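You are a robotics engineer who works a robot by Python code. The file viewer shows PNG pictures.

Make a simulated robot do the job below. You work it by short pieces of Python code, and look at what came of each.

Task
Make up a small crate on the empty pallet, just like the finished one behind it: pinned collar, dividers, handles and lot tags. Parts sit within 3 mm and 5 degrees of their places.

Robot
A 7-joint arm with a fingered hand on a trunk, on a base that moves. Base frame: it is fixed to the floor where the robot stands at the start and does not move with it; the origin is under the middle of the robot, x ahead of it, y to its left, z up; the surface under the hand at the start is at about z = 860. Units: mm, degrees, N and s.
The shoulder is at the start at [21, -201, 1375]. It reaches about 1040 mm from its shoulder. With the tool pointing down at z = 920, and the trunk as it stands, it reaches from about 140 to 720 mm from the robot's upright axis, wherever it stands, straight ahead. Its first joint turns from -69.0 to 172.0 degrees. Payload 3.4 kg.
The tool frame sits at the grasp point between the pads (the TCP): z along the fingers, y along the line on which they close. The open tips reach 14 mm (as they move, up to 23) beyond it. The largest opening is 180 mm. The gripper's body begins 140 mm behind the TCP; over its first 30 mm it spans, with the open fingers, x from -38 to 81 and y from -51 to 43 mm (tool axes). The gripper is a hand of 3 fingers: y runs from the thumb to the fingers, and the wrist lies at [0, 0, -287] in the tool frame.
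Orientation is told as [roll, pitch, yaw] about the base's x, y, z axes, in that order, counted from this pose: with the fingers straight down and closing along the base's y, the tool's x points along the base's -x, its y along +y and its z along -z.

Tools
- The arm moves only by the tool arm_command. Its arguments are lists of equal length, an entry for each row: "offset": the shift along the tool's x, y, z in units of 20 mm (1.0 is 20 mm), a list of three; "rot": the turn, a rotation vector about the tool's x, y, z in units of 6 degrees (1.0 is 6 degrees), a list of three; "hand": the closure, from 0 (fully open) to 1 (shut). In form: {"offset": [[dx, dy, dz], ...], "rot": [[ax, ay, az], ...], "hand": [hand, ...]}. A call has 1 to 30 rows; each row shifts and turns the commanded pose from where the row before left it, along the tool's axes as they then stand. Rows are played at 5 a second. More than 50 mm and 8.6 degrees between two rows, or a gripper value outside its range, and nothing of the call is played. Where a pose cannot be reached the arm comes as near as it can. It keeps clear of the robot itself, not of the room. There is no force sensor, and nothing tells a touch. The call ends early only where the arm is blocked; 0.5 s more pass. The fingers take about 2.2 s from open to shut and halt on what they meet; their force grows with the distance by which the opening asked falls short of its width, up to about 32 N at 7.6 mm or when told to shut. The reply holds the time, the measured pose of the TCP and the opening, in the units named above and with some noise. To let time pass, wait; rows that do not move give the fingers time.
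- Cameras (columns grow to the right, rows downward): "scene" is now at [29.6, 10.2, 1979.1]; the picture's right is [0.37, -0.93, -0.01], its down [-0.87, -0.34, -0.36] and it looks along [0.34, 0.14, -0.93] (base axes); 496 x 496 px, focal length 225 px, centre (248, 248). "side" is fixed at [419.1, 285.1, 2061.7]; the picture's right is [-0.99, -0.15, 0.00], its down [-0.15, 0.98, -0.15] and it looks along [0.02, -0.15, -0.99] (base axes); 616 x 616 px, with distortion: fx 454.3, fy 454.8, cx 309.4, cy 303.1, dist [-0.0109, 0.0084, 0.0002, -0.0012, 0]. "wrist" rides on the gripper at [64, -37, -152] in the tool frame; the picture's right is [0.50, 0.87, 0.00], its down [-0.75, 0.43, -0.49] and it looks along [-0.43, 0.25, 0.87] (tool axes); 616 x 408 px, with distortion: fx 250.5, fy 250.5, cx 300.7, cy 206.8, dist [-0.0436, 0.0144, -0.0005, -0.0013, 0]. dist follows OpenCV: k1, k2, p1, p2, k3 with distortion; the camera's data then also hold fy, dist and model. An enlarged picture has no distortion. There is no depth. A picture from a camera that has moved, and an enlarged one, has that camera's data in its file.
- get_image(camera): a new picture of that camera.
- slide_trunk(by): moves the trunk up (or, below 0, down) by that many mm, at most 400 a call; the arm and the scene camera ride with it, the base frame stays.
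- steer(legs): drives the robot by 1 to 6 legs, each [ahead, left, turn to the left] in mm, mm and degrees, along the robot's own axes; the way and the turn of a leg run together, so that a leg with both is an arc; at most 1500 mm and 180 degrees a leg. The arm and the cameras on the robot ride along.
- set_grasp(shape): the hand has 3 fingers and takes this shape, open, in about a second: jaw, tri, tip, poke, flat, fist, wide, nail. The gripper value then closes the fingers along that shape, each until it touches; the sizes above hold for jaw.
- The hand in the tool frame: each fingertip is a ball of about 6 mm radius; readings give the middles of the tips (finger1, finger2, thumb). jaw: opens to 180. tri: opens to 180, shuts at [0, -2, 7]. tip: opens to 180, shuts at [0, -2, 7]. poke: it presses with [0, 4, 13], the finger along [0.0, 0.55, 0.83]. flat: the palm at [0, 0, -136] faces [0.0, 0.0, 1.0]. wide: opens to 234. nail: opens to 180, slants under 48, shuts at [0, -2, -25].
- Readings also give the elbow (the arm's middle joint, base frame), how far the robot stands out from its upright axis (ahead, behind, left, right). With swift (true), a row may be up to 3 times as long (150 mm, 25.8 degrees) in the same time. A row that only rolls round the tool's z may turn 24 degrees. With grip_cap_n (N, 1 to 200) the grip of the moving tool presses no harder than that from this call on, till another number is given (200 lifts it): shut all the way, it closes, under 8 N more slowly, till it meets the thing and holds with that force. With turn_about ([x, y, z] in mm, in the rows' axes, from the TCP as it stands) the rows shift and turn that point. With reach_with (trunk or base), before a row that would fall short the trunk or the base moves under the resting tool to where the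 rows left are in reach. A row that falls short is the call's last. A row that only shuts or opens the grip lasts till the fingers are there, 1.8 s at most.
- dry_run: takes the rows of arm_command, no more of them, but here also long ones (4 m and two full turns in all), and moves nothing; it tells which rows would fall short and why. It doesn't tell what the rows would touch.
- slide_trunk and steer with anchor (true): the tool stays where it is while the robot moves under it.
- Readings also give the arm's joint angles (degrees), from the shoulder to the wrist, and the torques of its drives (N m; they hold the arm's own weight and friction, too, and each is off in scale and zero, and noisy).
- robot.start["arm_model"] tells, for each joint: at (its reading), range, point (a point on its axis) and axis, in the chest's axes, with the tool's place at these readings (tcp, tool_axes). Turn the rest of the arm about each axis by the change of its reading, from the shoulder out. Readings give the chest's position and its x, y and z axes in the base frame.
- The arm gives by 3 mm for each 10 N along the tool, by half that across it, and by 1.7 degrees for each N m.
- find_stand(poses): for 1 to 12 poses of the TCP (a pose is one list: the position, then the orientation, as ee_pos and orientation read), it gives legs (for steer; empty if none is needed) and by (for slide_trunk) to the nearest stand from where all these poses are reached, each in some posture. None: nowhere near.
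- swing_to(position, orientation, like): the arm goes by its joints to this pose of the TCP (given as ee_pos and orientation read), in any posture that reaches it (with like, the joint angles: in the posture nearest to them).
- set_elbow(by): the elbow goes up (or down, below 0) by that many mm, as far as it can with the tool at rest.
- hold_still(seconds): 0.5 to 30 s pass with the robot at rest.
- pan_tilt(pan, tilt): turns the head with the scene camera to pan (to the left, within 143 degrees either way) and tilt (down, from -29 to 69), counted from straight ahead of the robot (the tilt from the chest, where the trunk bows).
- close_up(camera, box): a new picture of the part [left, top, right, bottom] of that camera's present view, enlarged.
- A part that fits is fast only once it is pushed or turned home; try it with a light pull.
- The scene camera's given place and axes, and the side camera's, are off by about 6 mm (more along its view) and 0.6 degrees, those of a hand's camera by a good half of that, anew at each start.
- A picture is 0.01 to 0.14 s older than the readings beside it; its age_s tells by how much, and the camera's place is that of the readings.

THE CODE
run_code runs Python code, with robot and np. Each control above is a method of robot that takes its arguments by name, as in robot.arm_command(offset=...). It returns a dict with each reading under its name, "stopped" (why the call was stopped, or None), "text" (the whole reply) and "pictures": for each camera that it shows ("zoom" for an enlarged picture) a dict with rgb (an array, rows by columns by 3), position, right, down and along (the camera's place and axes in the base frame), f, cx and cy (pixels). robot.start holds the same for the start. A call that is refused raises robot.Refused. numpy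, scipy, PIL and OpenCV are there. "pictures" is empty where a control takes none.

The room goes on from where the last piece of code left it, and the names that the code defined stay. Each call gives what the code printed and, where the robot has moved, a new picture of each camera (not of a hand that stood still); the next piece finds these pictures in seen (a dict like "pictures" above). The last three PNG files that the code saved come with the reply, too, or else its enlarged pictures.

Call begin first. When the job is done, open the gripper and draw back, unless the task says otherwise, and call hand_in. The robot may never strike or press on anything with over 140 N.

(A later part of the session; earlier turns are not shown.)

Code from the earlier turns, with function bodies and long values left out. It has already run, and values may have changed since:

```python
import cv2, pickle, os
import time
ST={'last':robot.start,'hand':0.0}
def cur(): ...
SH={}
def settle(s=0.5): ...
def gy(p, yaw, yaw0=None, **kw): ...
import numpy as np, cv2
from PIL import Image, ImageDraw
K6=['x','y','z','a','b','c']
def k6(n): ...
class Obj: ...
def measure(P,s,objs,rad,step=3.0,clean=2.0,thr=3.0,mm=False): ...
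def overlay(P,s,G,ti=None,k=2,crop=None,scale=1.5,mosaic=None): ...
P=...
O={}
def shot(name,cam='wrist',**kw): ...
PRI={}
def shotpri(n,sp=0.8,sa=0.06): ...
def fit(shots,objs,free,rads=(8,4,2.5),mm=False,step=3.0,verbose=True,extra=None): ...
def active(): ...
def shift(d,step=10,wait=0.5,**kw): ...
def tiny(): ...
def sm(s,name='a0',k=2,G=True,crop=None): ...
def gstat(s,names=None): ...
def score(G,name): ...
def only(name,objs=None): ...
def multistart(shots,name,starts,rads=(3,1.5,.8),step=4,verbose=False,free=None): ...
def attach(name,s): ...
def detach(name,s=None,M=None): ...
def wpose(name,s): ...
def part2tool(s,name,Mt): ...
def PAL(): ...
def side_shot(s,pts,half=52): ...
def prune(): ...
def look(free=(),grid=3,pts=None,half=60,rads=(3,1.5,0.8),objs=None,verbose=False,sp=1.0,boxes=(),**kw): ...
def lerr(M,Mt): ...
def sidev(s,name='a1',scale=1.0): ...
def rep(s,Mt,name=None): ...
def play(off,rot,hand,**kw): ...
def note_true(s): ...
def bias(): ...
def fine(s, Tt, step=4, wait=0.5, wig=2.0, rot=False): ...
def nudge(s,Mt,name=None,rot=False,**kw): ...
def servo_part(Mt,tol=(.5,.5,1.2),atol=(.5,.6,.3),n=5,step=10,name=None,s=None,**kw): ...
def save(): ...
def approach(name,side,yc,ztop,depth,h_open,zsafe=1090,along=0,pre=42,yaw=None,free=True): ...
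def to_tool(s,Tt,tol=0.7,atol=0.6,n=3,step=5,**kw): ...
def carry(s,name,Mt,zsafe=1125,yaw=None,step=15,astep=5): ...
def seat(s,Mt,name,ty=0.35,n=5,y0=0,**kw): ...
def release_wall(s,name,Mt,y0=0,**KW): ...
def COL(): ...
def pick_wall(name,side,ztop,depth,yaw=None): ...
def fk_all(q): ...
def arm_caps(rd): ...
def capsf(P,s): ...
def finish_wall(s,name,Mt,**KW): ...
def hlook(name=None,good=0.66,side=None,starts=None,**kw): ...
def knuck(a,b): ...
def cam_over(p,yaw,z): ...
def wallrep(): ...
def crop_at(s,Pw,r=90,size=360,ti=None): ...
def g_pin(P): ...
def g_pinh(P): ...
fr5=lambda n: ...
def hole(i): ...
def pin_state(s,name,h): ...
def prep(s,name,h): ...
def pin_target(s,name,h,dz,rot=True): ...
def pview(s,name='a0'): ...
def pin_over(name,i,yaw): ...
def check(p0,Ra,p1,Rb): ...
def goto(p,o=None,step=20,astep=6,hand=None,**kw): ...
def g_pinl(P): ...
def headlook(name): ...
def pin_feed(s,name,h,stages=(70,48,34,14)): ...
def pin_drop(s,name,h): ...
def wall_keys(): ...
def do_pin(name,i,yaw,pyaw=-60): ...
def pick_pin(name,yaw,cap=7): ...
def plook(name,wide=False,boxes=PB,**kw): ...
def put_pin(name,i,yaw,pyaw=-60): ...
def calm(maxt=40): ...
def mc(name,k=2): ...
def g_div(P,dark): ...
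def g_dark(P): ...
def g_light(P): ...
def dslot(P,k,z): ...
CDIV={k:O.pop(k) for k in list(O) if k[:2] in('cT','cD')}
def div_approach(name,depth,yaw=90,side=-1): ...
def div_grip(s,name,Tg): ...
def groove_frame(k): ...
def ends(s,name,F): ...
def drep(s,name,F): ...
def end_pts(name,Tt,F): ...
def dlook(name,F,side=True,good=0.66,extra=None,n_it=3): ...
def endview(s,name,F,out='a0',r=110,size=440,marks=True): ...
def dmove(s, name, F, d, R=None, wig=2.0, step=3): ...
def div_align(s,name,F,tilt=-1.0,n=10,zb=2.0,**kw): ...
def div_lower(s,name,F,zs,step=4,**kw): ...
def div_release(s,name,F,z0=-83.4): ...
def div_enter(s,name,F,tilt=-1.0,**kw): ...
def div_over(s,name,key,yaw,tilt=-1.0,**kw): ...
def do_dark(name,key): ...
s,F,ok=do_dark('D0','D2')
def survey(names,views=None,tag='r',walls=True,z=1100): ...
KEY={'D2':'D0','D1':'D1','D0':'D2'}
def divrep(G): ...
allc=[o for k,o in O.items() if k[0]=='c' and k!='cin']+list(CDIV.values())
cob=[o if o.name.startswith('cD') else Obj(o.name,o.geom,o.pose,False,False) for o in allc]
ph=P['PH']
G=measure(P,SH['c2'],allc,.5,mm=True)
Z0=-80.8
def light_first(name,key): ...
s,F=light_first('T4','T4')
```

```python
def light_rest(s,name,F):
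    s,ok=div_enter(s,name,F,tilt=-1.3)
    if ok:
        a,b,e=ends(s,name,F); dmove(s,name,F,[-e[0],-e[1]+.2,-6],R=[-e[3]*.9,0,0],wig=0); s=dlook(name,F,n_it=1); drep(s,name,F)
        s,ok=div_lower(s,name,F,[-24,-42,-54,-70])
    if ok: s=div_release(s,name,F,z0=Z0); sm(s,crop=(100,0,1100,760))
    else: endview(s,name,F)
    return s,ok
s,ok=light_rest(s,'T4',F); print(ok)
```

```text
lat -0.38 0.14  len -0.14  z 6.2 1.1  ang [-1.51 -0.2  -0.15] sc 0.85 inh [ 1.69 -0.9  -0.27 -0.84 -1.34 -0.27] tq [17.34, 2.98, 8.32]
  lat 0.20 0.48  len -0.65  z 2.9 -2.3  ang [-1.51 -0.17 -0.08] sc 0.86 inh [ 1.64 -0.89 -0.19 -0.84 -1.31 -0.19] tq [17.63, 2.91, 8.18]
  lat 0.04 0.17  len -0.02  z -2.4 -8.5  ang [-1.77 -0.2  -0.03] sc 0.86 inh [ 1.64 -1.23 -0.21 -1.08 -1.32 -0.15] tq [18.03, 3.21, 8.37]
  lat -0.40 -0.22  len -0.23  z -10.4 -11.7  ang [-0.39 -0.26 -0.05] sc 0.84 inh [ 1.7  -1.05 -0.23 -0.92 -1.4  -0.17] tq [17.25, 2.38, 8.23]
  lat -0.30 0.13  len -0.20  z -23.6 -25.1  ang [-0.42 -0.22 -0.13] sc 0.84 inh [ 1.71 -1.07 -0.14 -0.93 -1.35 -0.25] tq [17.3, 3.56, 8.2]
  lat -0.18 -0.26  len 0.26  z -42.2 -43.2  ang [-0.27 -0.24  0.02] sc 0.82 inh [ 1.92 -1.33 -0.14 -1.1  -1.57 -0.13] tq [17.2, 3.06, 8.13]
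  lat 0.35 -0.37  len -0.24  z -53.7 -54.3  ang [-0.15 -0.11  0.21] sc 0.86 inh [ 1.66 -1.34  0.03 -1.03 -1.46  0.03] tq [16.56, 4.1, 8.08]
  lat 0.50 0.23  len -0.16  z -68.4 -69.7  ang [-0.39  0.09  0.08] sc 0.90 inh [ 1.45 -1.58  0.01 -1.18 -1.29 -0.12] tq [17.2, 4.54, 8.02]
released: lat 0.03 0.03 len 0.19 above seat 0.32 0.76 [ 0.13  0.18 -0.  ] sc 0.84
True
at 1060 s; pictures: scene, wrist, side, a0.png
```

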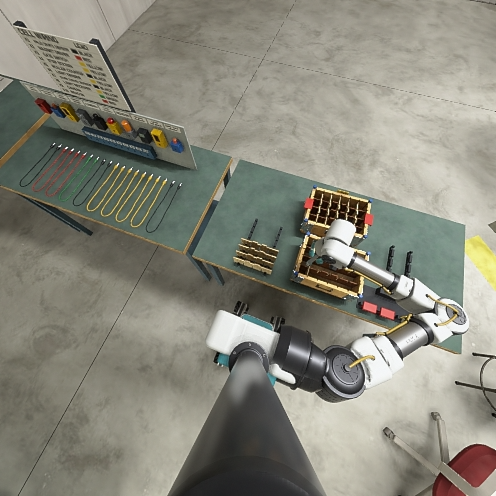

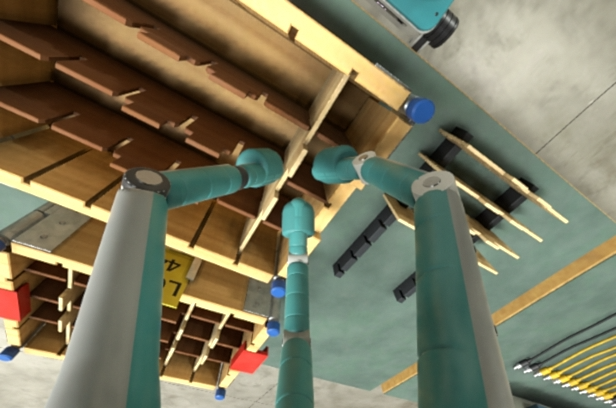

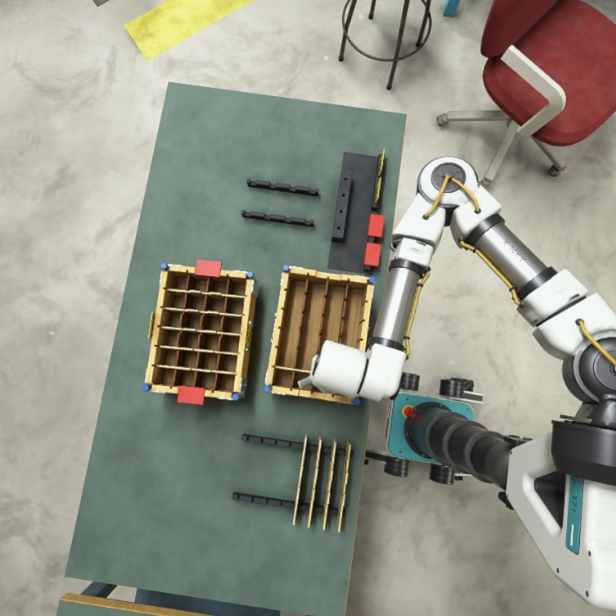

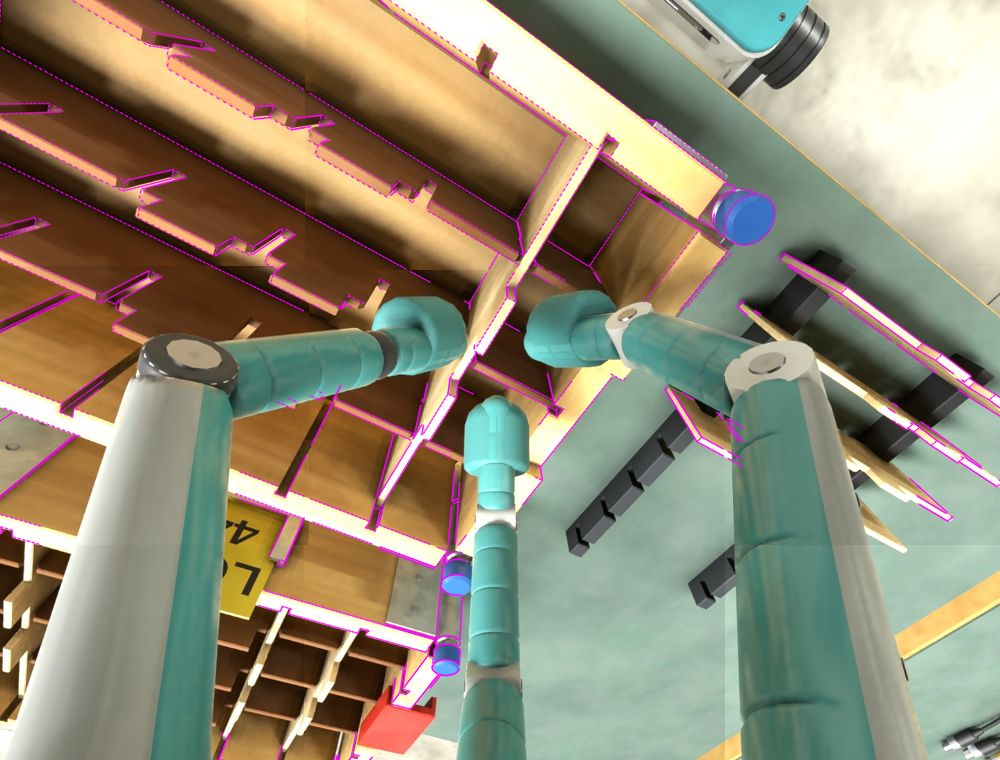

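```python
t0=time.time(); KEY['T4']='T4'
s,F=light_first('T3','T3'); s,ok=light_rest(s,'T3',F); print(ok, time.time()-t0)
```

```text
above [-0.21  0.65  0.44 -0.26  0.08  0.23] sc 0.91 [403.51 542.69 868.81  -0.72   0.16   0.61]
  tool err [-0.31  0.29  0.56 -0.31  0.06  0.25]
  tool err [-0.6   0.75 -1.08 -0.29  0.13  0.25]
t 1073.1 pos [402.5, 518.7, 945.5] ori [0.0, -0.2, 90.3] w 7.3 stop None 
   q [71.0, 14.0, -93.3, 108.7, 69.7, -88.4, -85.3] elb [331.5, 157.2, 1254.1] tips [[3.5, 3.4, 5.1], [-1.9, 3.2, 5.9], [-0.4, -5.9, 5.2]]
0.8487811334166239 [404.02 541.46 869.15  -0.97  -0.46   0.5 ]
0.8193876708878867 [405.75 540.12 890.26  -2.48  -3.18   3.33] [ 2.1  -1.75 -0.65 -1.44 -2.64  2.75]
t 1075.2 pos [401.8, 519.0, 966.5] ori [-0.1, -0.2, 90.3] w 7.3 stop None 
   q [72.5, 14.2, -91.8, 110.1, 71.6, -90.1, -84.5] elb [335.0, 154.2, 1263.6] tips [[3.5, 3.4, 5.1], [-1.9, 3.2, 5.9], [-0.4, -5.9, 5.2]]
  lat 5.13 1.77  len -4.38  z 51.2 40.9  ang [-2.97 -3.29  1.07] sc 0.85 inh [ 2.15 -2.05 -0.74 -1.64 -2.98  3.86] tq [17.03, 1.5, 8.23]
span 201.35309789204766
  lat 0.67 -0.26  len 0.24  z 16.3 11.6  ang [-1.38 -0.1   0.27] sc 0.86 inh [ 2.19 -2.2  -0.67 -1.8  -3.04  3.99] tq [16.48, 2.47, 8.23]
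  lat 0.40 1.16  len 0.27  z 7.9 2.7  ang [-1.51 -0.   -0.22] sc 0.85 inh [ 2.2  -2.29 -0.75 -1.86 -3.05  3.99] tq [16.16, 2.87, 8.21]
  lat -0.74 -0.10  len -0.28  z 8.5 2.9  ang [-1.64 -0.02 -0.18] sc 0.86 inh [ 2.23 -2.39 -0.73 -1.97 -3.08  4.02] tq [15.77, 2.62, 8.15]
  lat -1.74 -0.45  len -0.38  z 3.4 -1.6  ang [-1.46 -0.09 -0.38] sc 0.85 inh [ 2.37 -2.15 -0.7  -1.77 -3.13  3.84] tq [16.21, 3.26, 8.32]
  lat 0.58 0.48  len -0.27  z -2.8 -9.0  ang [-1.81 -0.08  0.03] sc 0.87 inh [ 2.19 -2.66 -0.89 -2.14 -3.13  4.23] tq [16.29, 2.76, 8.26]
  lat 0.56 -0.24  len -0.11  z -10.4 -12.5  ang [-0.63  0.01  0.23] sc 0.88 inh [ 2.22 -3.21 -0.97 -2.52 -3.13  4.25] tq [15.88, 3.07, 8.11]
  lat 0.58 -0.13  len -0.10  z -24.9 -27.0  ang [-0.59  0.05  0.21] sc 0.86 inh [ 2.17 -3.14 -0.94 -2.47 -3.09  4.23] tq [15.6, 3.91, 8.11]
  lat 0.50 0.60  len 0.32  z -42.4 -42.7  ang [-0.07  0.14 -0.03] sc 0.86 inh [ 2.07 -2.5  -0.88 -1.91 -3.    4.  ] tq [15.54, 4.54, 7.99]
  lat 0.65 -0.14  len 0.07  z -53.2 -54.9  ang [-0.48  0.07  0.23] sc 0.85 inh [ 2.08 -2.92 -0.79 -2.28 -3.09  4.24] tq [15.59, 3.59, 8.23]
  lat 0.05 -0.16  len -0.30  z -69.9 -71.0  ang [-0.32 -0.2   0.06] sc 0.93 inh [ 2.51 -2.79 -0.7  -2.18 -3.34  4.09] tq [15.55, 4.52, 8.01]
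released: lat -0.31 -0.31 len 0.81 above seat -0.78 0.12 [ 0.26  0.23 -0.  ] sc 0.78
True 379.6202449798584
at 1103 s; pictures: scene, wrist, side, a0.png
```

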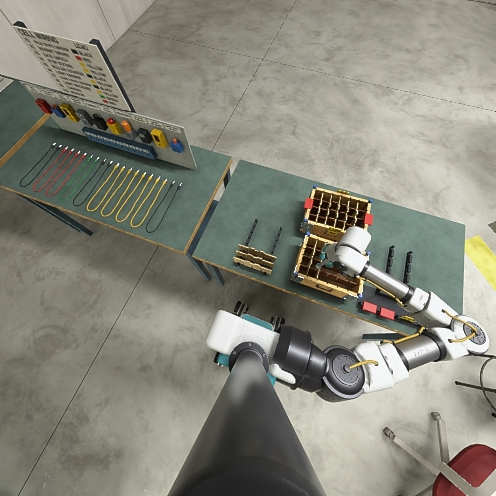

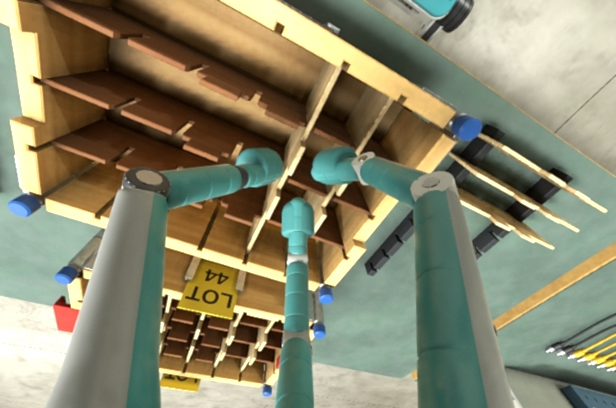

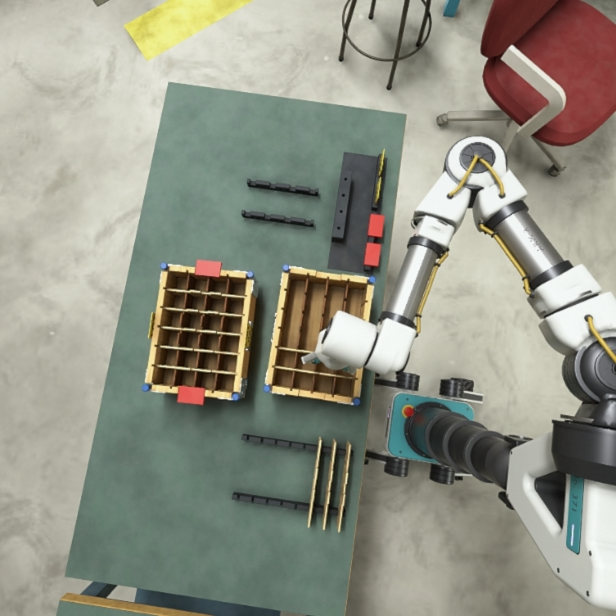

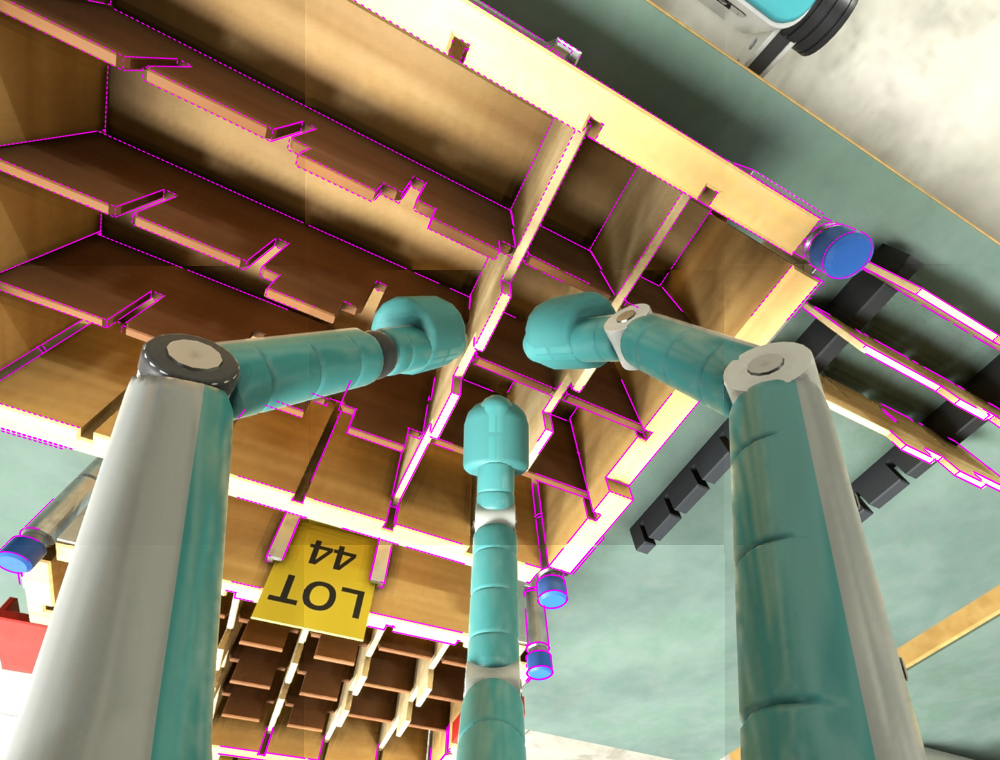

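```python
KEY['T3']='T3'
s,F=light_first('T2','T2'); s,ok=light_rest(s,'T2',F); print(ok)
if ok: tiny(); os.remove('a0.png')
```

```text
above [-0.84  1.98  1.37  0.02  0.    0.17] sc 0.92 [367.4  543.5  867.87   0.01   0.17   0.5 ]
  tool err [ 0.85 -0.49  0.25  0.09  0.03  0.16]
  tool err [ 0.28 -0.15 -0.54 -0.04  0.04  0.18]
t 1115.9 pos [365.6, 517.8, 946.6] ori [0.0, 0.1, 90.4] w 2.9 stop None 
   q [71.7, 14.5, -96.0, 114.4, 69.3, -88.1, -79.5] elb [333.6, 158.2, 1257.5] tips [[2.6, 6.0, 6.2], [-4.2, 3.9, 6.1], [1.0, -4.8, 5.9]]
0.80921045631873 [367.88 542.54 868.47  -0.63  -1.38   0.46]
0.8130939432145023 [369.92 541.82 889.36  -1.28  -2.41  -0.06] [ 1.47 -0.74 -0.14 -0.62 -1.03 -0.53]
t 1118.0 pos [365.3, 518.8, 966.0] ori [0.0, 0.0, 90.3] w 3.3 stop None 
   q [73.2, 14.6, -94.4, 115.6, 71.4, -89.6, -78.9] elb [335.8, 155.1, 1270.1] tips [[2.6, 6.0, 6.2], [-4.2, 3.9, 6.1], [1.0, -4.8, 5.9]]
  lat 3.19 4.71  len -2.03  z 51.0 45.4  ang [-1.64 -3.13 -0.4 ] sc 0.83 inh [ 2.18 -1.06 -0.29 -0.96 -1.49 -0.86] tq [15.71, 2.18, 8.22]
span 201.3820546367416
  lat -0.39 -0.18  len 0.40  z 16.9 12.6  ang [-1.26  0.07 -0.06] sc 0.84 inh [ 2.33 -1.2  -0.19 -1.11 -1.55 -0.94] tq [14.58, 3.3, 8.02]
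  lat -1.40 -1.16  len -1.91  z 7.6 3.1  ang [-1.3   0.07 -0.07] sc 0.85 inh [ 2.3  -1.28 -0.35 -1.15 -1.56 -0.94] tq [15.49, 3.35, 8.41]
  lat 0.09 0.36  len -0.50  z 7.2 2.9  ang [-1.28  0.08 -0.08] sc 0.86 inh [ 2.3  -1.26 -0.26 -1.15 -1.55 -0.94] tq [15.22, 3.19, 8.29]
  lat -0.19 0.42  len 1.67  z 0.1 -1.5  ang [-0.48  0.01 -0.18] sc 0.85 inh [ 2.45 -0.17  0.09 -0.29 -1.64 -1.05] tq [14.95, 3.52, 8.28]
  lat 0.61 0.46  len 2.56  z -4.2 -1.9  ang [0.69 0.53 0.05] sc 0.85 inh [ 1.72  1.27  0.5   0.83 -1.16 -0.81] tq [14.88, 3.92, 8.18]
  lat 0.62 0.42  len -0.49  z -7.4 -12.0  ang [-1.33  0.49  0.05] sc 0.84 inh [ 1.65 -0.68 -0.21 -0.71 -1.11 -0.83] tq [15.33, 3.94, 8.33]
  lat 0.19 0.49  len -0.85  z -22.6 -24.5  ang [-0.55  0.07 -0.09] sc 0.82 inh [ 2.23  0.35  0.31  0.07 -1.49 -0.96] tq [15.15, 4.24, 8.18]
  lat 0.28 0.27  len -0.62  z -41.0 -43.2  ang [-0.64 -0.88  0.01] sc 0.85 inh [ 3.26  0.16  0.22 -0.03 -2.38 -0.86] tq [15.25, 3.92, 8.12]
  lat 0.35 0.48  len -0.81  z -54.2 -56.2  ang [-0.59 -0.45 -0.04] sc 0.88 inh [ 2.83  0.1   0.63  0.03 -2.03 -0.92] tq [14.73, 4.86, 8.13]
  lat 0.74 0.46  len -0.53  z -68.4 -72.0  ang [-1.05 -0.71  0.09] sc 0.87 inh [ 3.07 -0.43  0.36 -0.39 -2.29 -0.83] tq [15.11, 5.12, 8.31]
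released: lat -0.20 -0.20 len 0.29 above seat 0.41 0.33 [-0.02  0.23  0.  ] sc 0.85
True
at 1147 s; pictures: scene, wrist, side, z.png
```

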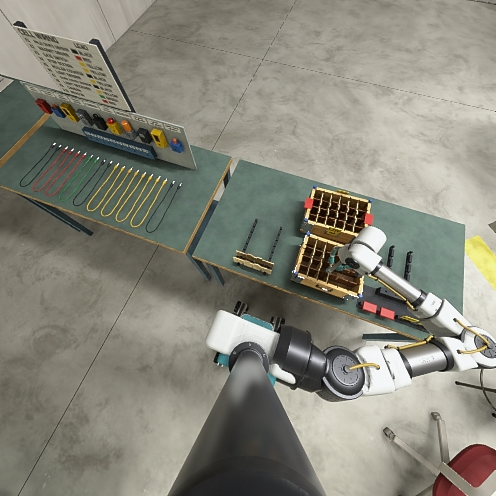

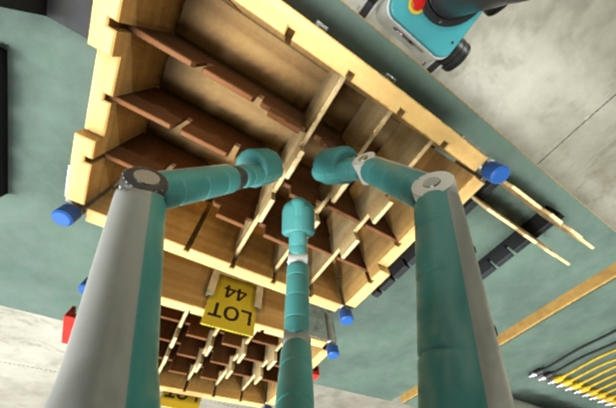

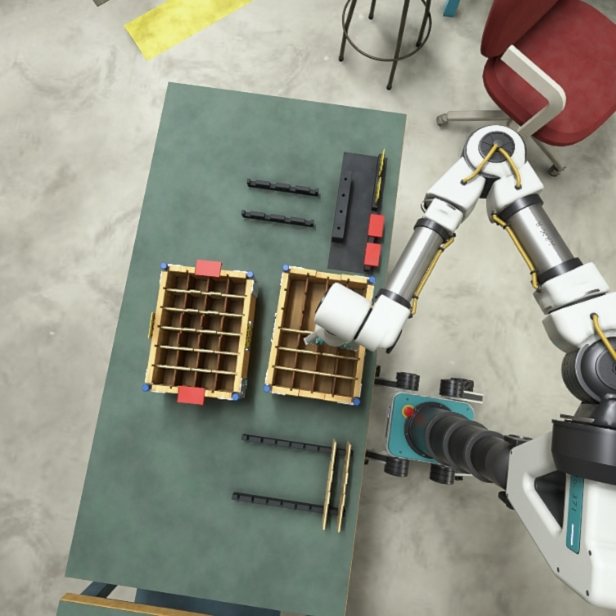

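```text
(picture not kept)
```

```python
KEY['T2']='T2'
print(KEY)
s,F=light_first('T1','T1')
s,ok=light_rest(s,'T1',F)
print(ok)
```

```text
{'D2': 'D0', 'D1': 'D1', 'D0': 'D2', 'T4': 'T4', 'T3': 'T3', 'T2': 'T2'}
  above [ 1.24  0.8   0.65 -0.02 -0.29 -0.17] sc 0.91 [331.43 543.06 868.12  -0.07   0.21   0.51]
  tool err [-1.13  1.37 -0.01  0.02 -0.23 -0.18]
  tool err [ 0.14 -0.03  0.3   0.11 -0.24 -0.15]
  tool err [ 1.07 -0.91 -0.11  0.07 -0.25 -0.17]
  tool err [-0.22 -0.47  0.56 -0.02 -0.26 -0.16]
t 1164.2 pos [328.9, 518.4, 944.1] ori [0.4, 0.0, 90.6] w 4.1 stop None 
   q [71.7, 14.6, -97.2, 119.7, 68.9, -88.9, -74.6] elb [334.4, 154.6, 1253.8] tips [[3.8, 3.7, 7.1], [-4.2, 4.7, 6.1], [0.2, -7.1, 5.7]]
0.8290918398284826 [331.92 542.45 868.29  -0.67  -0.37   0.44]
0.8092525738675915 [336.38 541.56 891.54  -1.24  -3.29   0.46] [ 3.26 -0.56 -0.12 -0.49 -2.82  0.01]
t 1166.2 pos [331.3, 519.0, 966.8] ori [0.1, 0.1, 90.7] w 4.6 stop None 
   q [73.4, 14.8, -95.3, 121.2, 71.4, -90.5, -74.0] elb [339.0, 152.1, 1264.9] tips [[3.8, 3.7, 7.1], [-4.2, 4.7, 6.1], [0.3, -5.8, 5.1]]
  lat 2.37 4.51  len -1.36  z 52.8 47.6  ang [-1.52 -4.52 -0.57] sc 0.84 inh [ 4.48 -0.85 -0.06 -0.78 -3.64 -0.55] tq [14.67, 3.1, 8.29]
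span 201.4040391866549
  lat 0.54 1.26  len -1.03  z 15.0 11.2  ang [-1.1  -0.06 -0.21] sc 0.83 inh [ 4.76 -1.05 -0.02 -0.97 -3.8  -0.69] tq [13.99, 3.7, 8.48]
  lat 0.00 0.74  len 0.62  z 8.1 4.2  ang [-1.12 -0.09 -0.21] sc 0.85 inh [ 4.76 -1.1  -0.15 -1.01 -3.83 -0.69] tq [14.01, 4.61, 8.49]
  lat -0.92 -0.17  len 0.36  z 7.6 3.8  ang [-1.1  -0.09 -0.22] sc 0.85 inh [ 4.77 -1.11 -0.15 -1.01 -3.83 -0.7 ] tq [13.62, 4.86, 8.49]
  lat 0.19 -0.81  len -0.68  z 7.6 3.4  ang [-1.22 -0.05  0.29] sc 0.84 inh [ 4.78 -1.13 -0.15 -1.05 -3.85 -0.69] tq [13.87, 4.62, 8.43]
  lat 0.45 1.18  len -0.11  z 7.0 2.5  ang [-1.3   0.04 -0.21] sc 0.84 inh [ 4.77 -1.12 -0.19 -1.05 -3.83 -0.7 ] tq [13.74, 4.61, 8.41]
  lat -0.19 0.55  len -0.47  z 7.3 3.0  ang [-1.28  0.01 -0.22] sc 0.84 inh [ 4.79 -1.12 -0.14 -1.03 -3.84 -0.7 ] tq [13.82, 4.88, 8.47]
  lat -0.02 -0.98  len -0.36  z 6.5 1.9  ang [-1.34  0.09  0.28] sc 0.84 inh [ 4.82 -1.12 -0.07 -1.04 -3.84 -0.72] tq [13.83, 4.79, 8.49]
  lat 1.10 0.16  len 0.10  z 6.6 2.1  ang [-1.34  0.06  0.27] sc 0.84 inh [ 4.8  -1.12 -0.15 -1.04 -3.85 -0.72] tq [14.49, 3.81, 8.69]
  lat 0.16 0.99  len 0.61  z 7.4 3.1  ang [-1.25 -0.38 -0.24] sc 0.85 inh [ 4.83 -1.15 -0.16 -1.04 -3.88 -0.73] tq [13.97, 4.4, 8.48]
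  lat 0.32 1.11  len 0.87  z 7.6 3.3  ang [-1.28 -0.36 -0.23] sc 0.85 inh [ 4.85 -1.16 -0.06 -1.07 -3.87 -0.72] tq [13.84, 4.17, 8.46]
  lat 0.39 -0.47  len -0.27  z 6.9 2.5  ang [-1.3  -0.3   0.25] sc 0.83 inh [ 4.82 -1.14 -0.18 -1.05 -3.87 -0.74] tq [13.91, 4.79, 8.52]
False
at 1191 s; pictures: scene, wrist, side, a0.png
```

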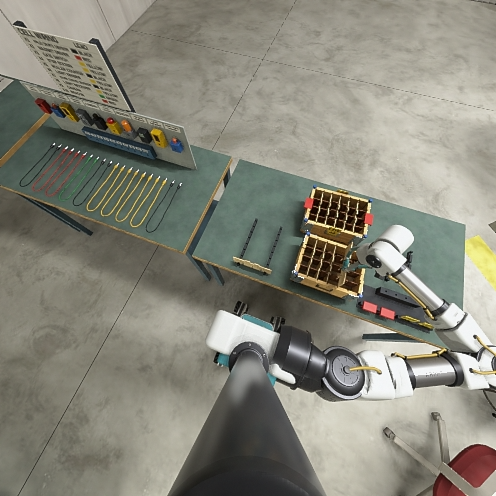

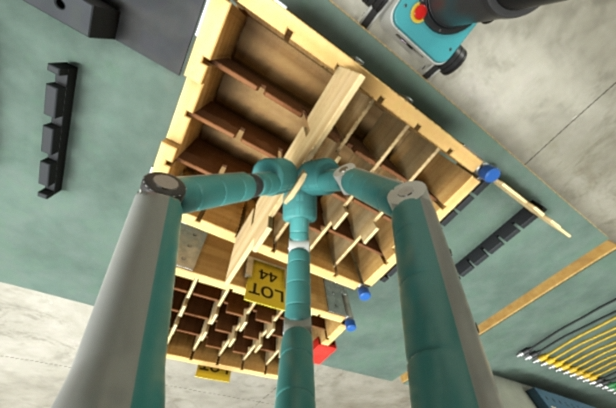

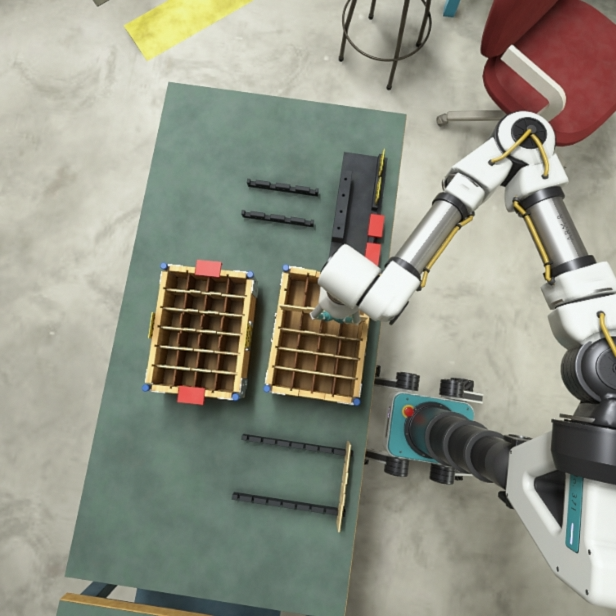

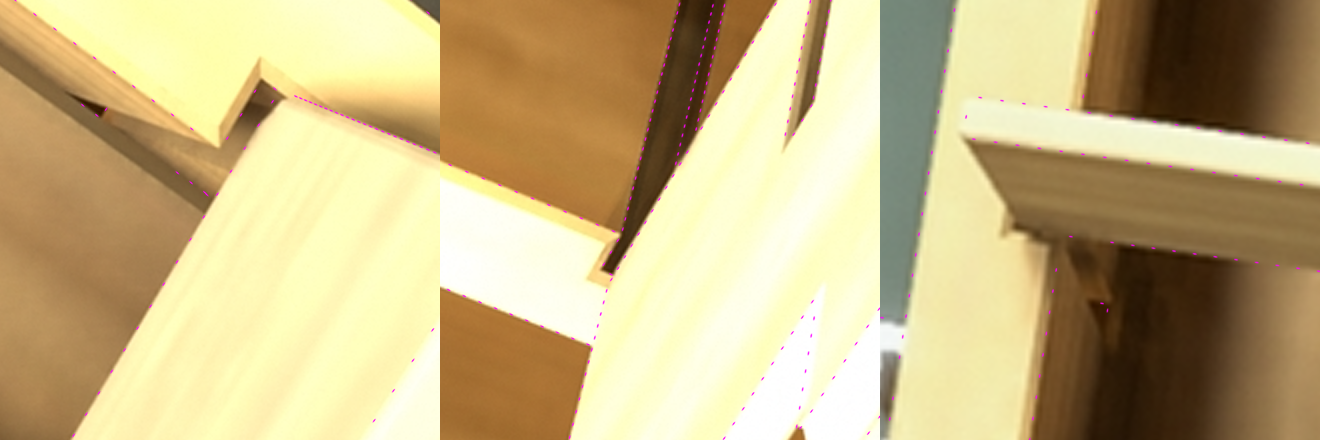

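```python
import inspect
s,ok=light_rest(s,'T1',F)
print(ok)
```

```text
  lat 0.23 -0.62  len 0.90  z 7.1 2.6  ang [-1.31 -0.33  0.25] sc 0.85 inh [ 4.84 -1.14 -0.16 -1.05 -3.88 -0.74] tq [13.95, 4.71, 8.53]
  lat -1.12 -0.31  len 0.53  z 7.3 2.4  ang [-1.43 -0.26 -0.24] sc 0.85 inh [ 4.88 -1.15 -0.09 -1.07 -3.89 -0.74] tq [14.08, 4.24, 8.44]
  lat -0.63 0.22  len -0.06  z 6.6 1.8  ang [-1.4  -0.28 -0.25] sc 0.85 inh [ 4.86 -1.16 -0.14 -1.06 -3.89 -0.74] tq [14.18, 4.76, 8.38]
  lat 0.45 -0.37  len -0.86  z 8.1 3.0  ang [-1.48 -0.23  0.24] sc 0.85 inh [ 4.87 -1.17 -0.15 -1.08 -3.9  -0.75] tq [13.79, 4.65, 8.5]
  lat 0.67 -0.19  len -0.84  z 7.2 2.0  ang [-1.53 -0.21  0.25] sc 0.84 inh [ 4.89 -1.18 -0.11 -1.11 -3.9  -0.75] tq [13.9, 4.17, 8.46]
  lat -0.82 0.04  len -1.21  z 7.6 2.3  ang [-1.55 -0.17 -0.25] sc 0.85 inh [ 4.87 -1.17 -0.16 -1.06 -3.9  -0.75] tq [13.93, 4.96, 8.45]
  lat -0.11 0.75  len 0.41  z 7.6 2.3  ang [-1.57 -0.17 -0.25] sc 0.85 inh [ 4.9  -1.18 -0.08 -1.09 -3.91 -0.75] tq [14.02, 4.34, 8.53]
  lat 0.04 -0.80  len 0.84  z 6.4 2.1  ang [-1.24  0.04  0.25] sc 0.86 inh [ 4.94 -1.21 -0.09 -1.12 -3.93 -0.77] tq [14.12, 4.14, 8.45]
  lat 0.71 1.56  len 0.66  z 7.2 3.4  ang [-1.13 -0.34 -0.25] sc 0.83 inh [ 4.92 -1.19 -0.09 -1.1  -3.91 -0.77] tq [13.73, 4.23, 8.37]
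  lat 0.64 -0.21  len 0.75  z 7.2 3.1  ang [-1.2  -0.31  0.25] sc 0.86 inh [ 4.96 -1.21 -0.08 -1.12 -3.94 -0.78] tq [14.01, 4.35, 8.39]
False
at 1203 s; pictures: scene, wrist, side, a0.png
```

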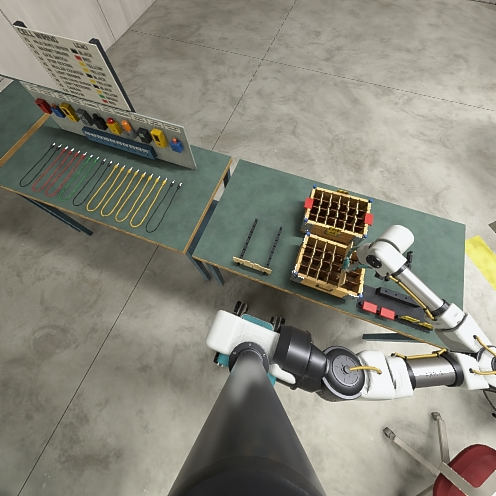

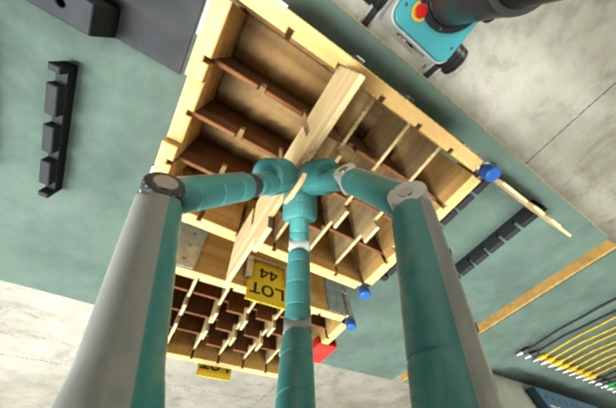

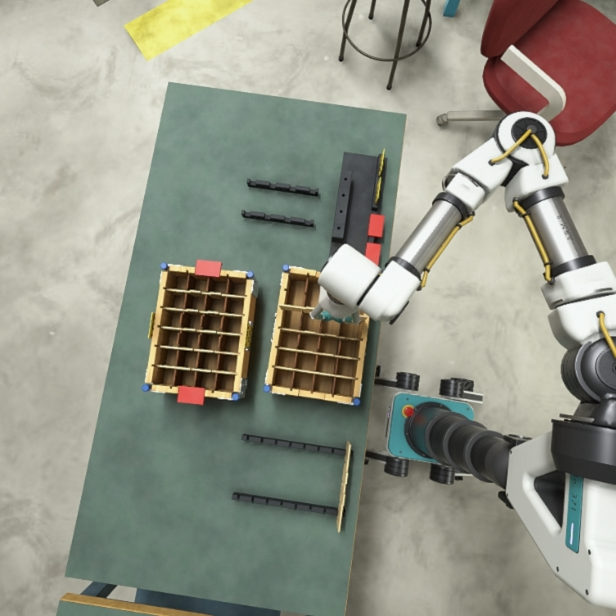

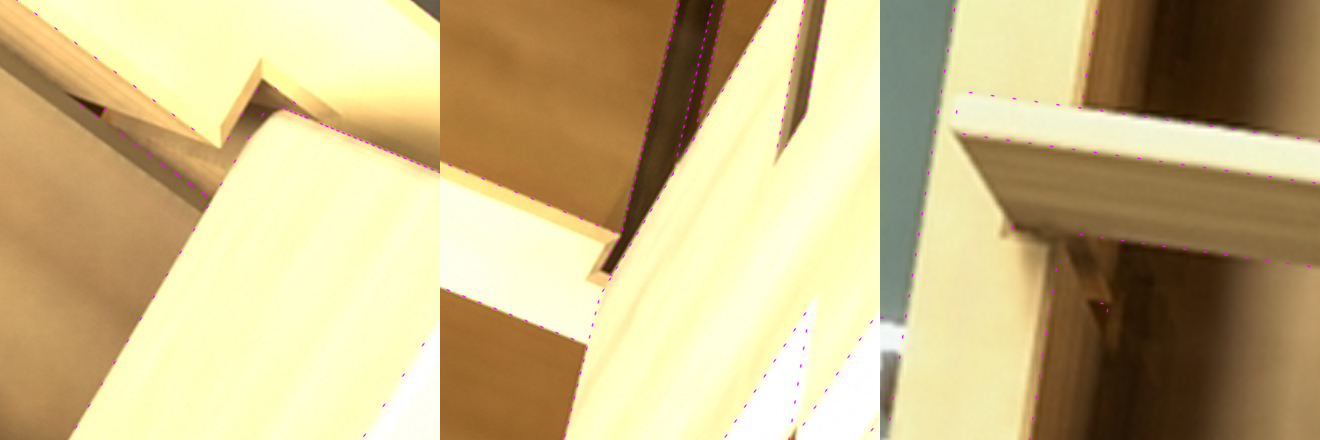

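```python
def div_align(s,name,F,tilt=-1.0,n=10,zb=2.0,**kw):
    for k in range(n):
        a,b,e=ends(s,name,F)
        rot_ok=abs(e[5])<0.3 and abs(e[4])<0.9 and abs(e[3]-tilt)<0.55
        if rot_ok and abs(b[0])<0.42 and abs(a[0])<1.15 and abs(e[1])<0.8 and b[2]<zb+1.5: return s,True
        if s['sc']<0.5: return s,False
        if rot_ok: dmove(s,name,F,[-(0.85*b[0]+0.15*a[0]),-e[1],zb-b[2]])
        else:
            L=138 if name[0]=='D' else 98
            dmove(s,name,F,[-e[0],-e[1],zb+.5-L*np.radians(tilt)-e[2]],R=[(tilt-e[3])*(abs(e[3]-tilt)>.3),-e[4]*(abs(e[4])>.4),-e[5]*(0.8 if abs(e[5])>.12 else 0)])
        s=dlook(name,F,**kw); drep(s,name,F)
    return s,False
s,ok=light_rest(s,'T1',F)
print(ok)
```

```text
lat 0.68 0.25  len 1.40  z -1.1 -2.0  ang [-0.26  0.27  0.12] sc 0.85 inh [ 4.26 -0.02  0.09 -0.17 -3.41 -0.88] tq [13.98, 5.24, 8.46]
  lat 0.40 0.30  len 1.80  z -4.8 -2.1  ang [ 0.79 -0.46  0.03] sc 0.84 inh [ 5.18  1.26  0.61  0.86 -4.14 -0.94] tq [13.79, 4.24, 8.39]
  lat 0.16 -0.36  len -0.63  z -8.9 -11.7  ang [-0.8  -0.62  0.16] sc 0.83 inh [ 5.1   0.49  0.43  0.21 -4.09 -0.82] tq [14.14, 4.54, 8.37]
  lat 0.26 -0.14  len -0.95  z -21.6 -24.1  ang [-0.72 -0.72  0.12] sc 0.82 inh [ 5.14  0.53  0.48  0.26 -4.12 -0.83] tq [13.62, 5.53, 8.31]
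  lat 0.65 0.58  len -0.36  z -40.2 -41.9  ang [-0.49 -1.3   0.03] sc 0.82 inh [ 5.84  0.77  0.63  0.5  -4.72 -0.95] tq [13.81, 5.53, 8.27]
  lat 0.73 0.54  len 0.16  z -53.1 -53.4  ang [-0.1  -1.05  0.06] sc 0.85 inh [ 5.6   1.27  0.95  0.92 -4.45 -0.89] tq [13.93, 3.73, 8.12]
  lat 0.91 0.54  len -0.70  z -70.3 -72.2  ang [-0.55 -0.27  0.11] sc 0.90 inh [ 4.63  0.65  0.84  0.47 -3.76 -0.87] tq [14.06, 6.56, 8.19]
released: lat -0.25 -0.25 len 0.26 above seat 0.36 0.46 [0.03 0.1  0.  ] sc 0.87
True
at 1218 s; pictures: scene, wrist, side, a0.png
```

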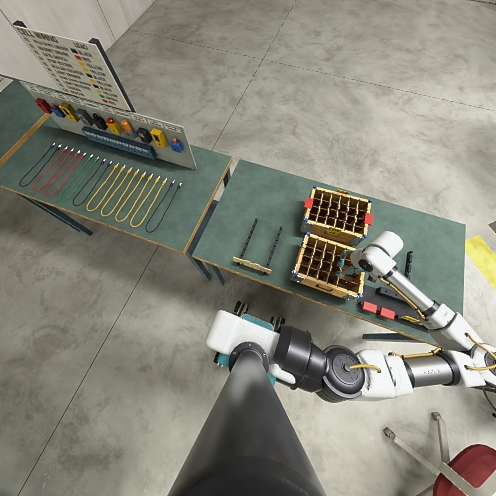

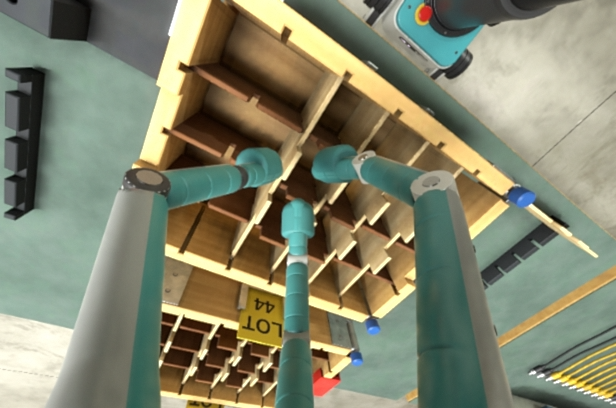

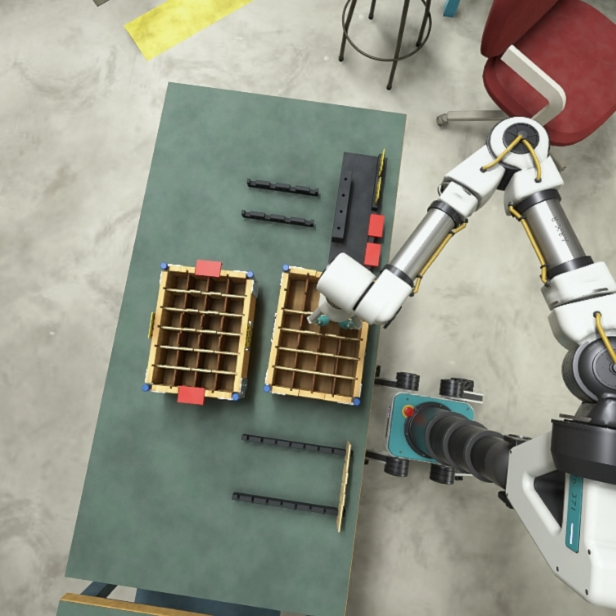

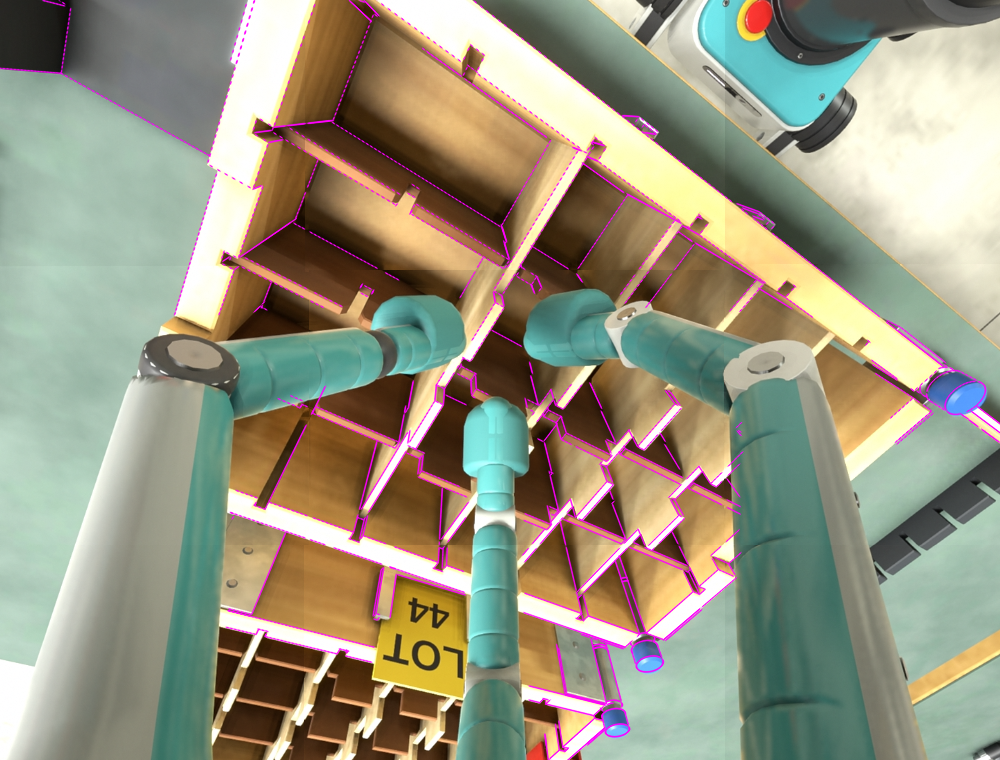

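```python
KEY['T1']='T1'
s,F=light_first('T0','T0')
s,ok=light_rest(s,'T0',F)
print(ok)
```

```text
above [ 3.45 -1.46 -0.2  -0.12 -0.19 -0.3 ] sc 0.92 [295.03 542.64 868.78   0.05   0.24   0.5 ]
  tool err [ 0.24  1.81 -0.49 -0.12 -0.16 -0.31]
  tool err [ 0.22 -0.29 -0.18 -0.19 -0.1  -0.28]
  tool err [ 0.92  0.49 -2.18 -0.14 -0.18 -0.29]
  tool err [-0.59 -0.   -0.23 -0.16 -0.13 -0.28]
t 1235.3 pos [293.5, 517.9, 944.7] ori [0.2, -0.1, 90.9] w 5.2 stop None 
   q [70.1, 14.6, -98.1, 124.7, 66.8, -90.5, -69.8] elb [331.8, 151.7, 1242.7] tips [[3.6, 4.5, 7.5], [-3.8, 3.7, 6.2], [0.0, -6.8, 4.2]]
0.8462566639016347 [295.51 542.96 869.63  -0.87  -0.1    0.55]
0.809142172891005 [300.56 541.13 890.86  -1.2   -3.45  -0.33] [ 3.84 -0.21 -0.31 -0.32 -3.11 -0.83]
t 1237.3 pos [294.4, 517.7, 965.7] ori [0.1, -0.1, 90.9] w 5.4 stop None 
   q [71.7, 14.6, -96.2, 126.3, 69.3, -92.0, -68.9] elb [331.7, 156.3, 1253.1] tips [[3.6, 4.5, 7.5], [-3.8, 3.7, 6.2], [-0.4, -6.3, 5.4]]
  lat 3.87 5.95  len -0.97  z 54.2 49.1  ang [-1.51 -4.88 -0.55] sc 0.81 inh [ 5.13 -0.63 -0.22 -0.67 -3.96 -1.5 ] tq [14.02, 2.85, 8.63]
span 201.4676695332944
  lat -1.79 -0.30  len -1.37  z 17.8 12.8  ang [-1.44  0.15 -0.44] sc 0.84 inh [ 5.45 -0.89 -0.27 -0.97 -4.17 -1.66] tq [12.97, 4.47, 8.54]
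  lat 1.68 1.49  len 0.17  z 7.8 2.5  ang [-1.53  0.17  0.05] sc 0.84 inh [ 5.43 -0.92 -0.35 -1.01 -4.19 -1.68] tq [13.04, 4.65, 8.64]
  lat -0.31 -0.52  len 0.48  z 8.1 2.7  ang [-1.59  0.15  0.06] sc 0.86 inh [ 5.48 -0.95 -0.3  -1.04 -4.2  -1.68] tq [13.0, 4.75, 8.72]
  lat 0.02 -0.19  len 0.78  z 7.9 2.4  ang [-1.6   0.16  0.06] sc 0.86 inh [ 5.48 -0.94 -0.29 -1.03 -4.2  -1.68] tq [12.93, 4.83, 8.72]
  lat -0.59 -0.53  len 0.10  z 2.2 -2.2  ang [-1.28  0.12 -0.02] sc 0.85 inh [ 5.52 -0.61 -0.3  -0.75 -4.25 -1.74] tq [13.27, 5.28, 8.56]
  lat -0.17 0.09  len -0.21  z -2.2 -7.8  ang [-1.61 -0.03 -0.07] sc 0.85 inh [ 5.72 -1.02 -0.32 -1.08 -4.38 -1.82] tq [12.91, 5.63, 8.7]
  lat 0.02 0.39  len -0.38  z -10.7 -11.6  ang [-0.26 -0.35 -0.11] sc 0.85 inh [ 5.77 -1.11 -0.32 -1.15 -4.42 -1.84] tq [12.8, 5.37, 8.51]
  lat 0.78 0.47  len -0.09  z -23.8 -24.5  ang [-0.23 -0.14  0.09] sc 0.83 inh [ 5.49 -1.05 -0.23 -1.12 -4.23 -1.64] tq [12.57, 6.23, 8.57]
  lat 0.73 0.54  len 0.30  z -41.5 -42.5  ang [-0.29 -0.26  0.06] sc 0.82 inh [ 5.56 -1.17 -0.32 -1.16 -4.32 -1.68] tq [12.64, 6.44, 8.57]
  lat 0.84 0.52  len -0.41  z -53.3 -54.4  ang [-0.3  -0.33  0.09] sc 0.85 inh [ 5.63 -1.22 -0.21 -1.2  -4.4  -1.64] tq [12.51, 7.17, 8.44]
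  lat 0.91 0.55  len -0.11  z -69.0 -70.9  ang [-0.56 -0.18  0.11] sc 0.91 inh [ 5.41 -1.59 -0.23 -1.44 -4.23 -1.64] tq [12.73, 7.0, 8.64]
released: lat -0.09 -0.09 len 0.10 above seat 0.93 0.72 [-0.06  0.11 -0.  ] sc 0.83
True
at 1270 s; pictures: scene, wrist, side, a0.png
```

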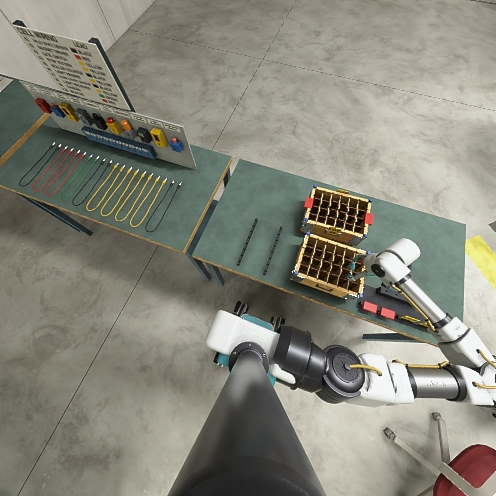

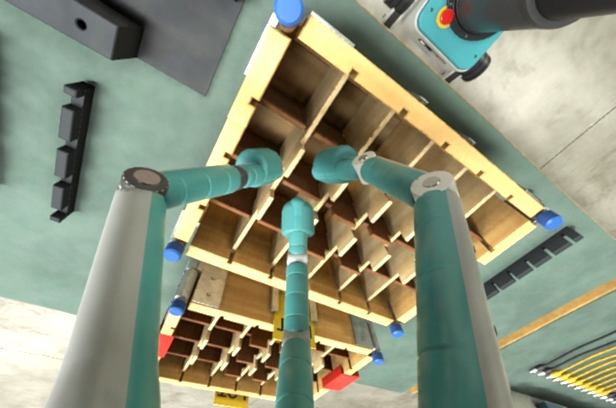

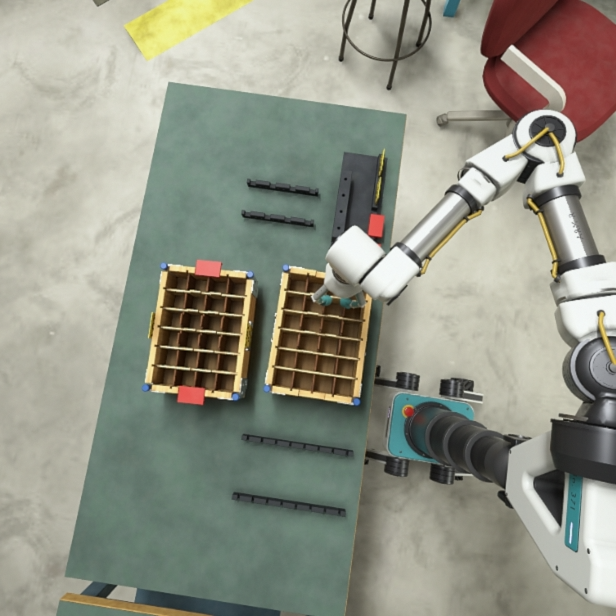

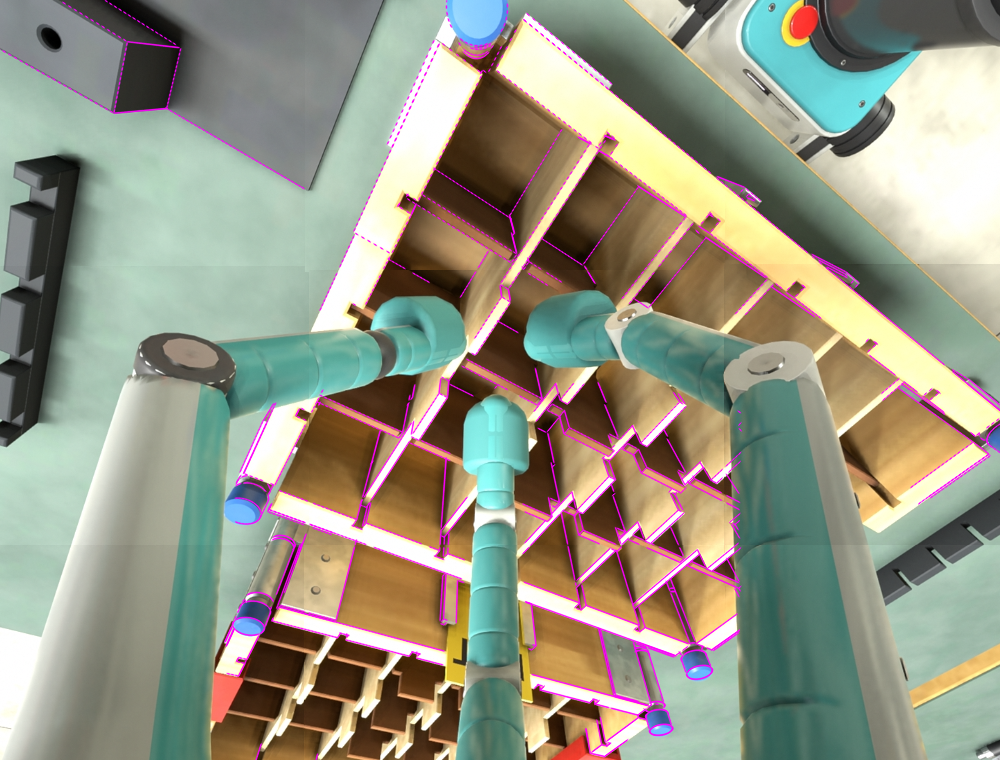

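```python
KEY['T0']='T0'
vs,G=survey(list(KEY)); divrep(G); wallrep(); tiny()
```

```text
{'r0': (3781, 0.21), 'r1': (4014, 0.3), 'r2': (4176, 0.25), 'r3': (4005, 0.21)}
D2 -> D0 lat 0.01 0.03 len -0.07 above seat 2.56 2.47 [-0.02  0.12 -0.  ] sc 0.78
D1 -> D1 lat 0.36 0.39 len -0.19 above seat 2.63 1.97 [-0.14 -0.06 -0.01] sc 0.79
D0 -> D2 lat 0.21 0.34 len -0.19 above seat 2.61 2.42 [-0.04  0.05 -0.03] sc 0.75
T4 -> T4 lat 0.20 0.04 len 0.09 above seat 2.65 2.64 [-0.    0.1   0.05] sc 0.85
T3 -> T3 lat 0.21 -0.25 len 0.11 above seat 2.52 2.66 [0.04 0.09 0.13] sc 0.88
T2 -> T2 lat -0.02 -0.06 len 0.09 above seat 2.45 2.77 [0.09 0.05 0.01] sc 0.88
T1 -> T1 lat -0.20 -0.07 len 0.13 above seat 2.53 2.68 [ 0.04 -0.03 -0.04] sc 0.89
T0 -> T0 lat -0.14 0.03 len 0.26 above seat 2.65 2.85 [ 0.06 -0.05 -0.05] sc 0.89
N [ 0.05  0.09 -0.09 -0.02  0.12 -0.01]
F [0.05 0.06 0.1  0.01 0.24 0.01]
R [ 0.06 -0.34  0.05 -0.07  0.09  0.01]
L [-0.25 -0.12  0.01  0.04  0.14 -0.04]
  knuckles [-103.88 -143.9 ] [0.16 0.  ]
  knuckles [ 103.78 -144.05] [0.49 0.21]
  knuckles [103.74 143.95] [0.11 0.13]
  knuckles [-103.84  144.1 ] [-0.31  0.11]
at 1289 s; pictures: scene, wrist, side, z.png
```

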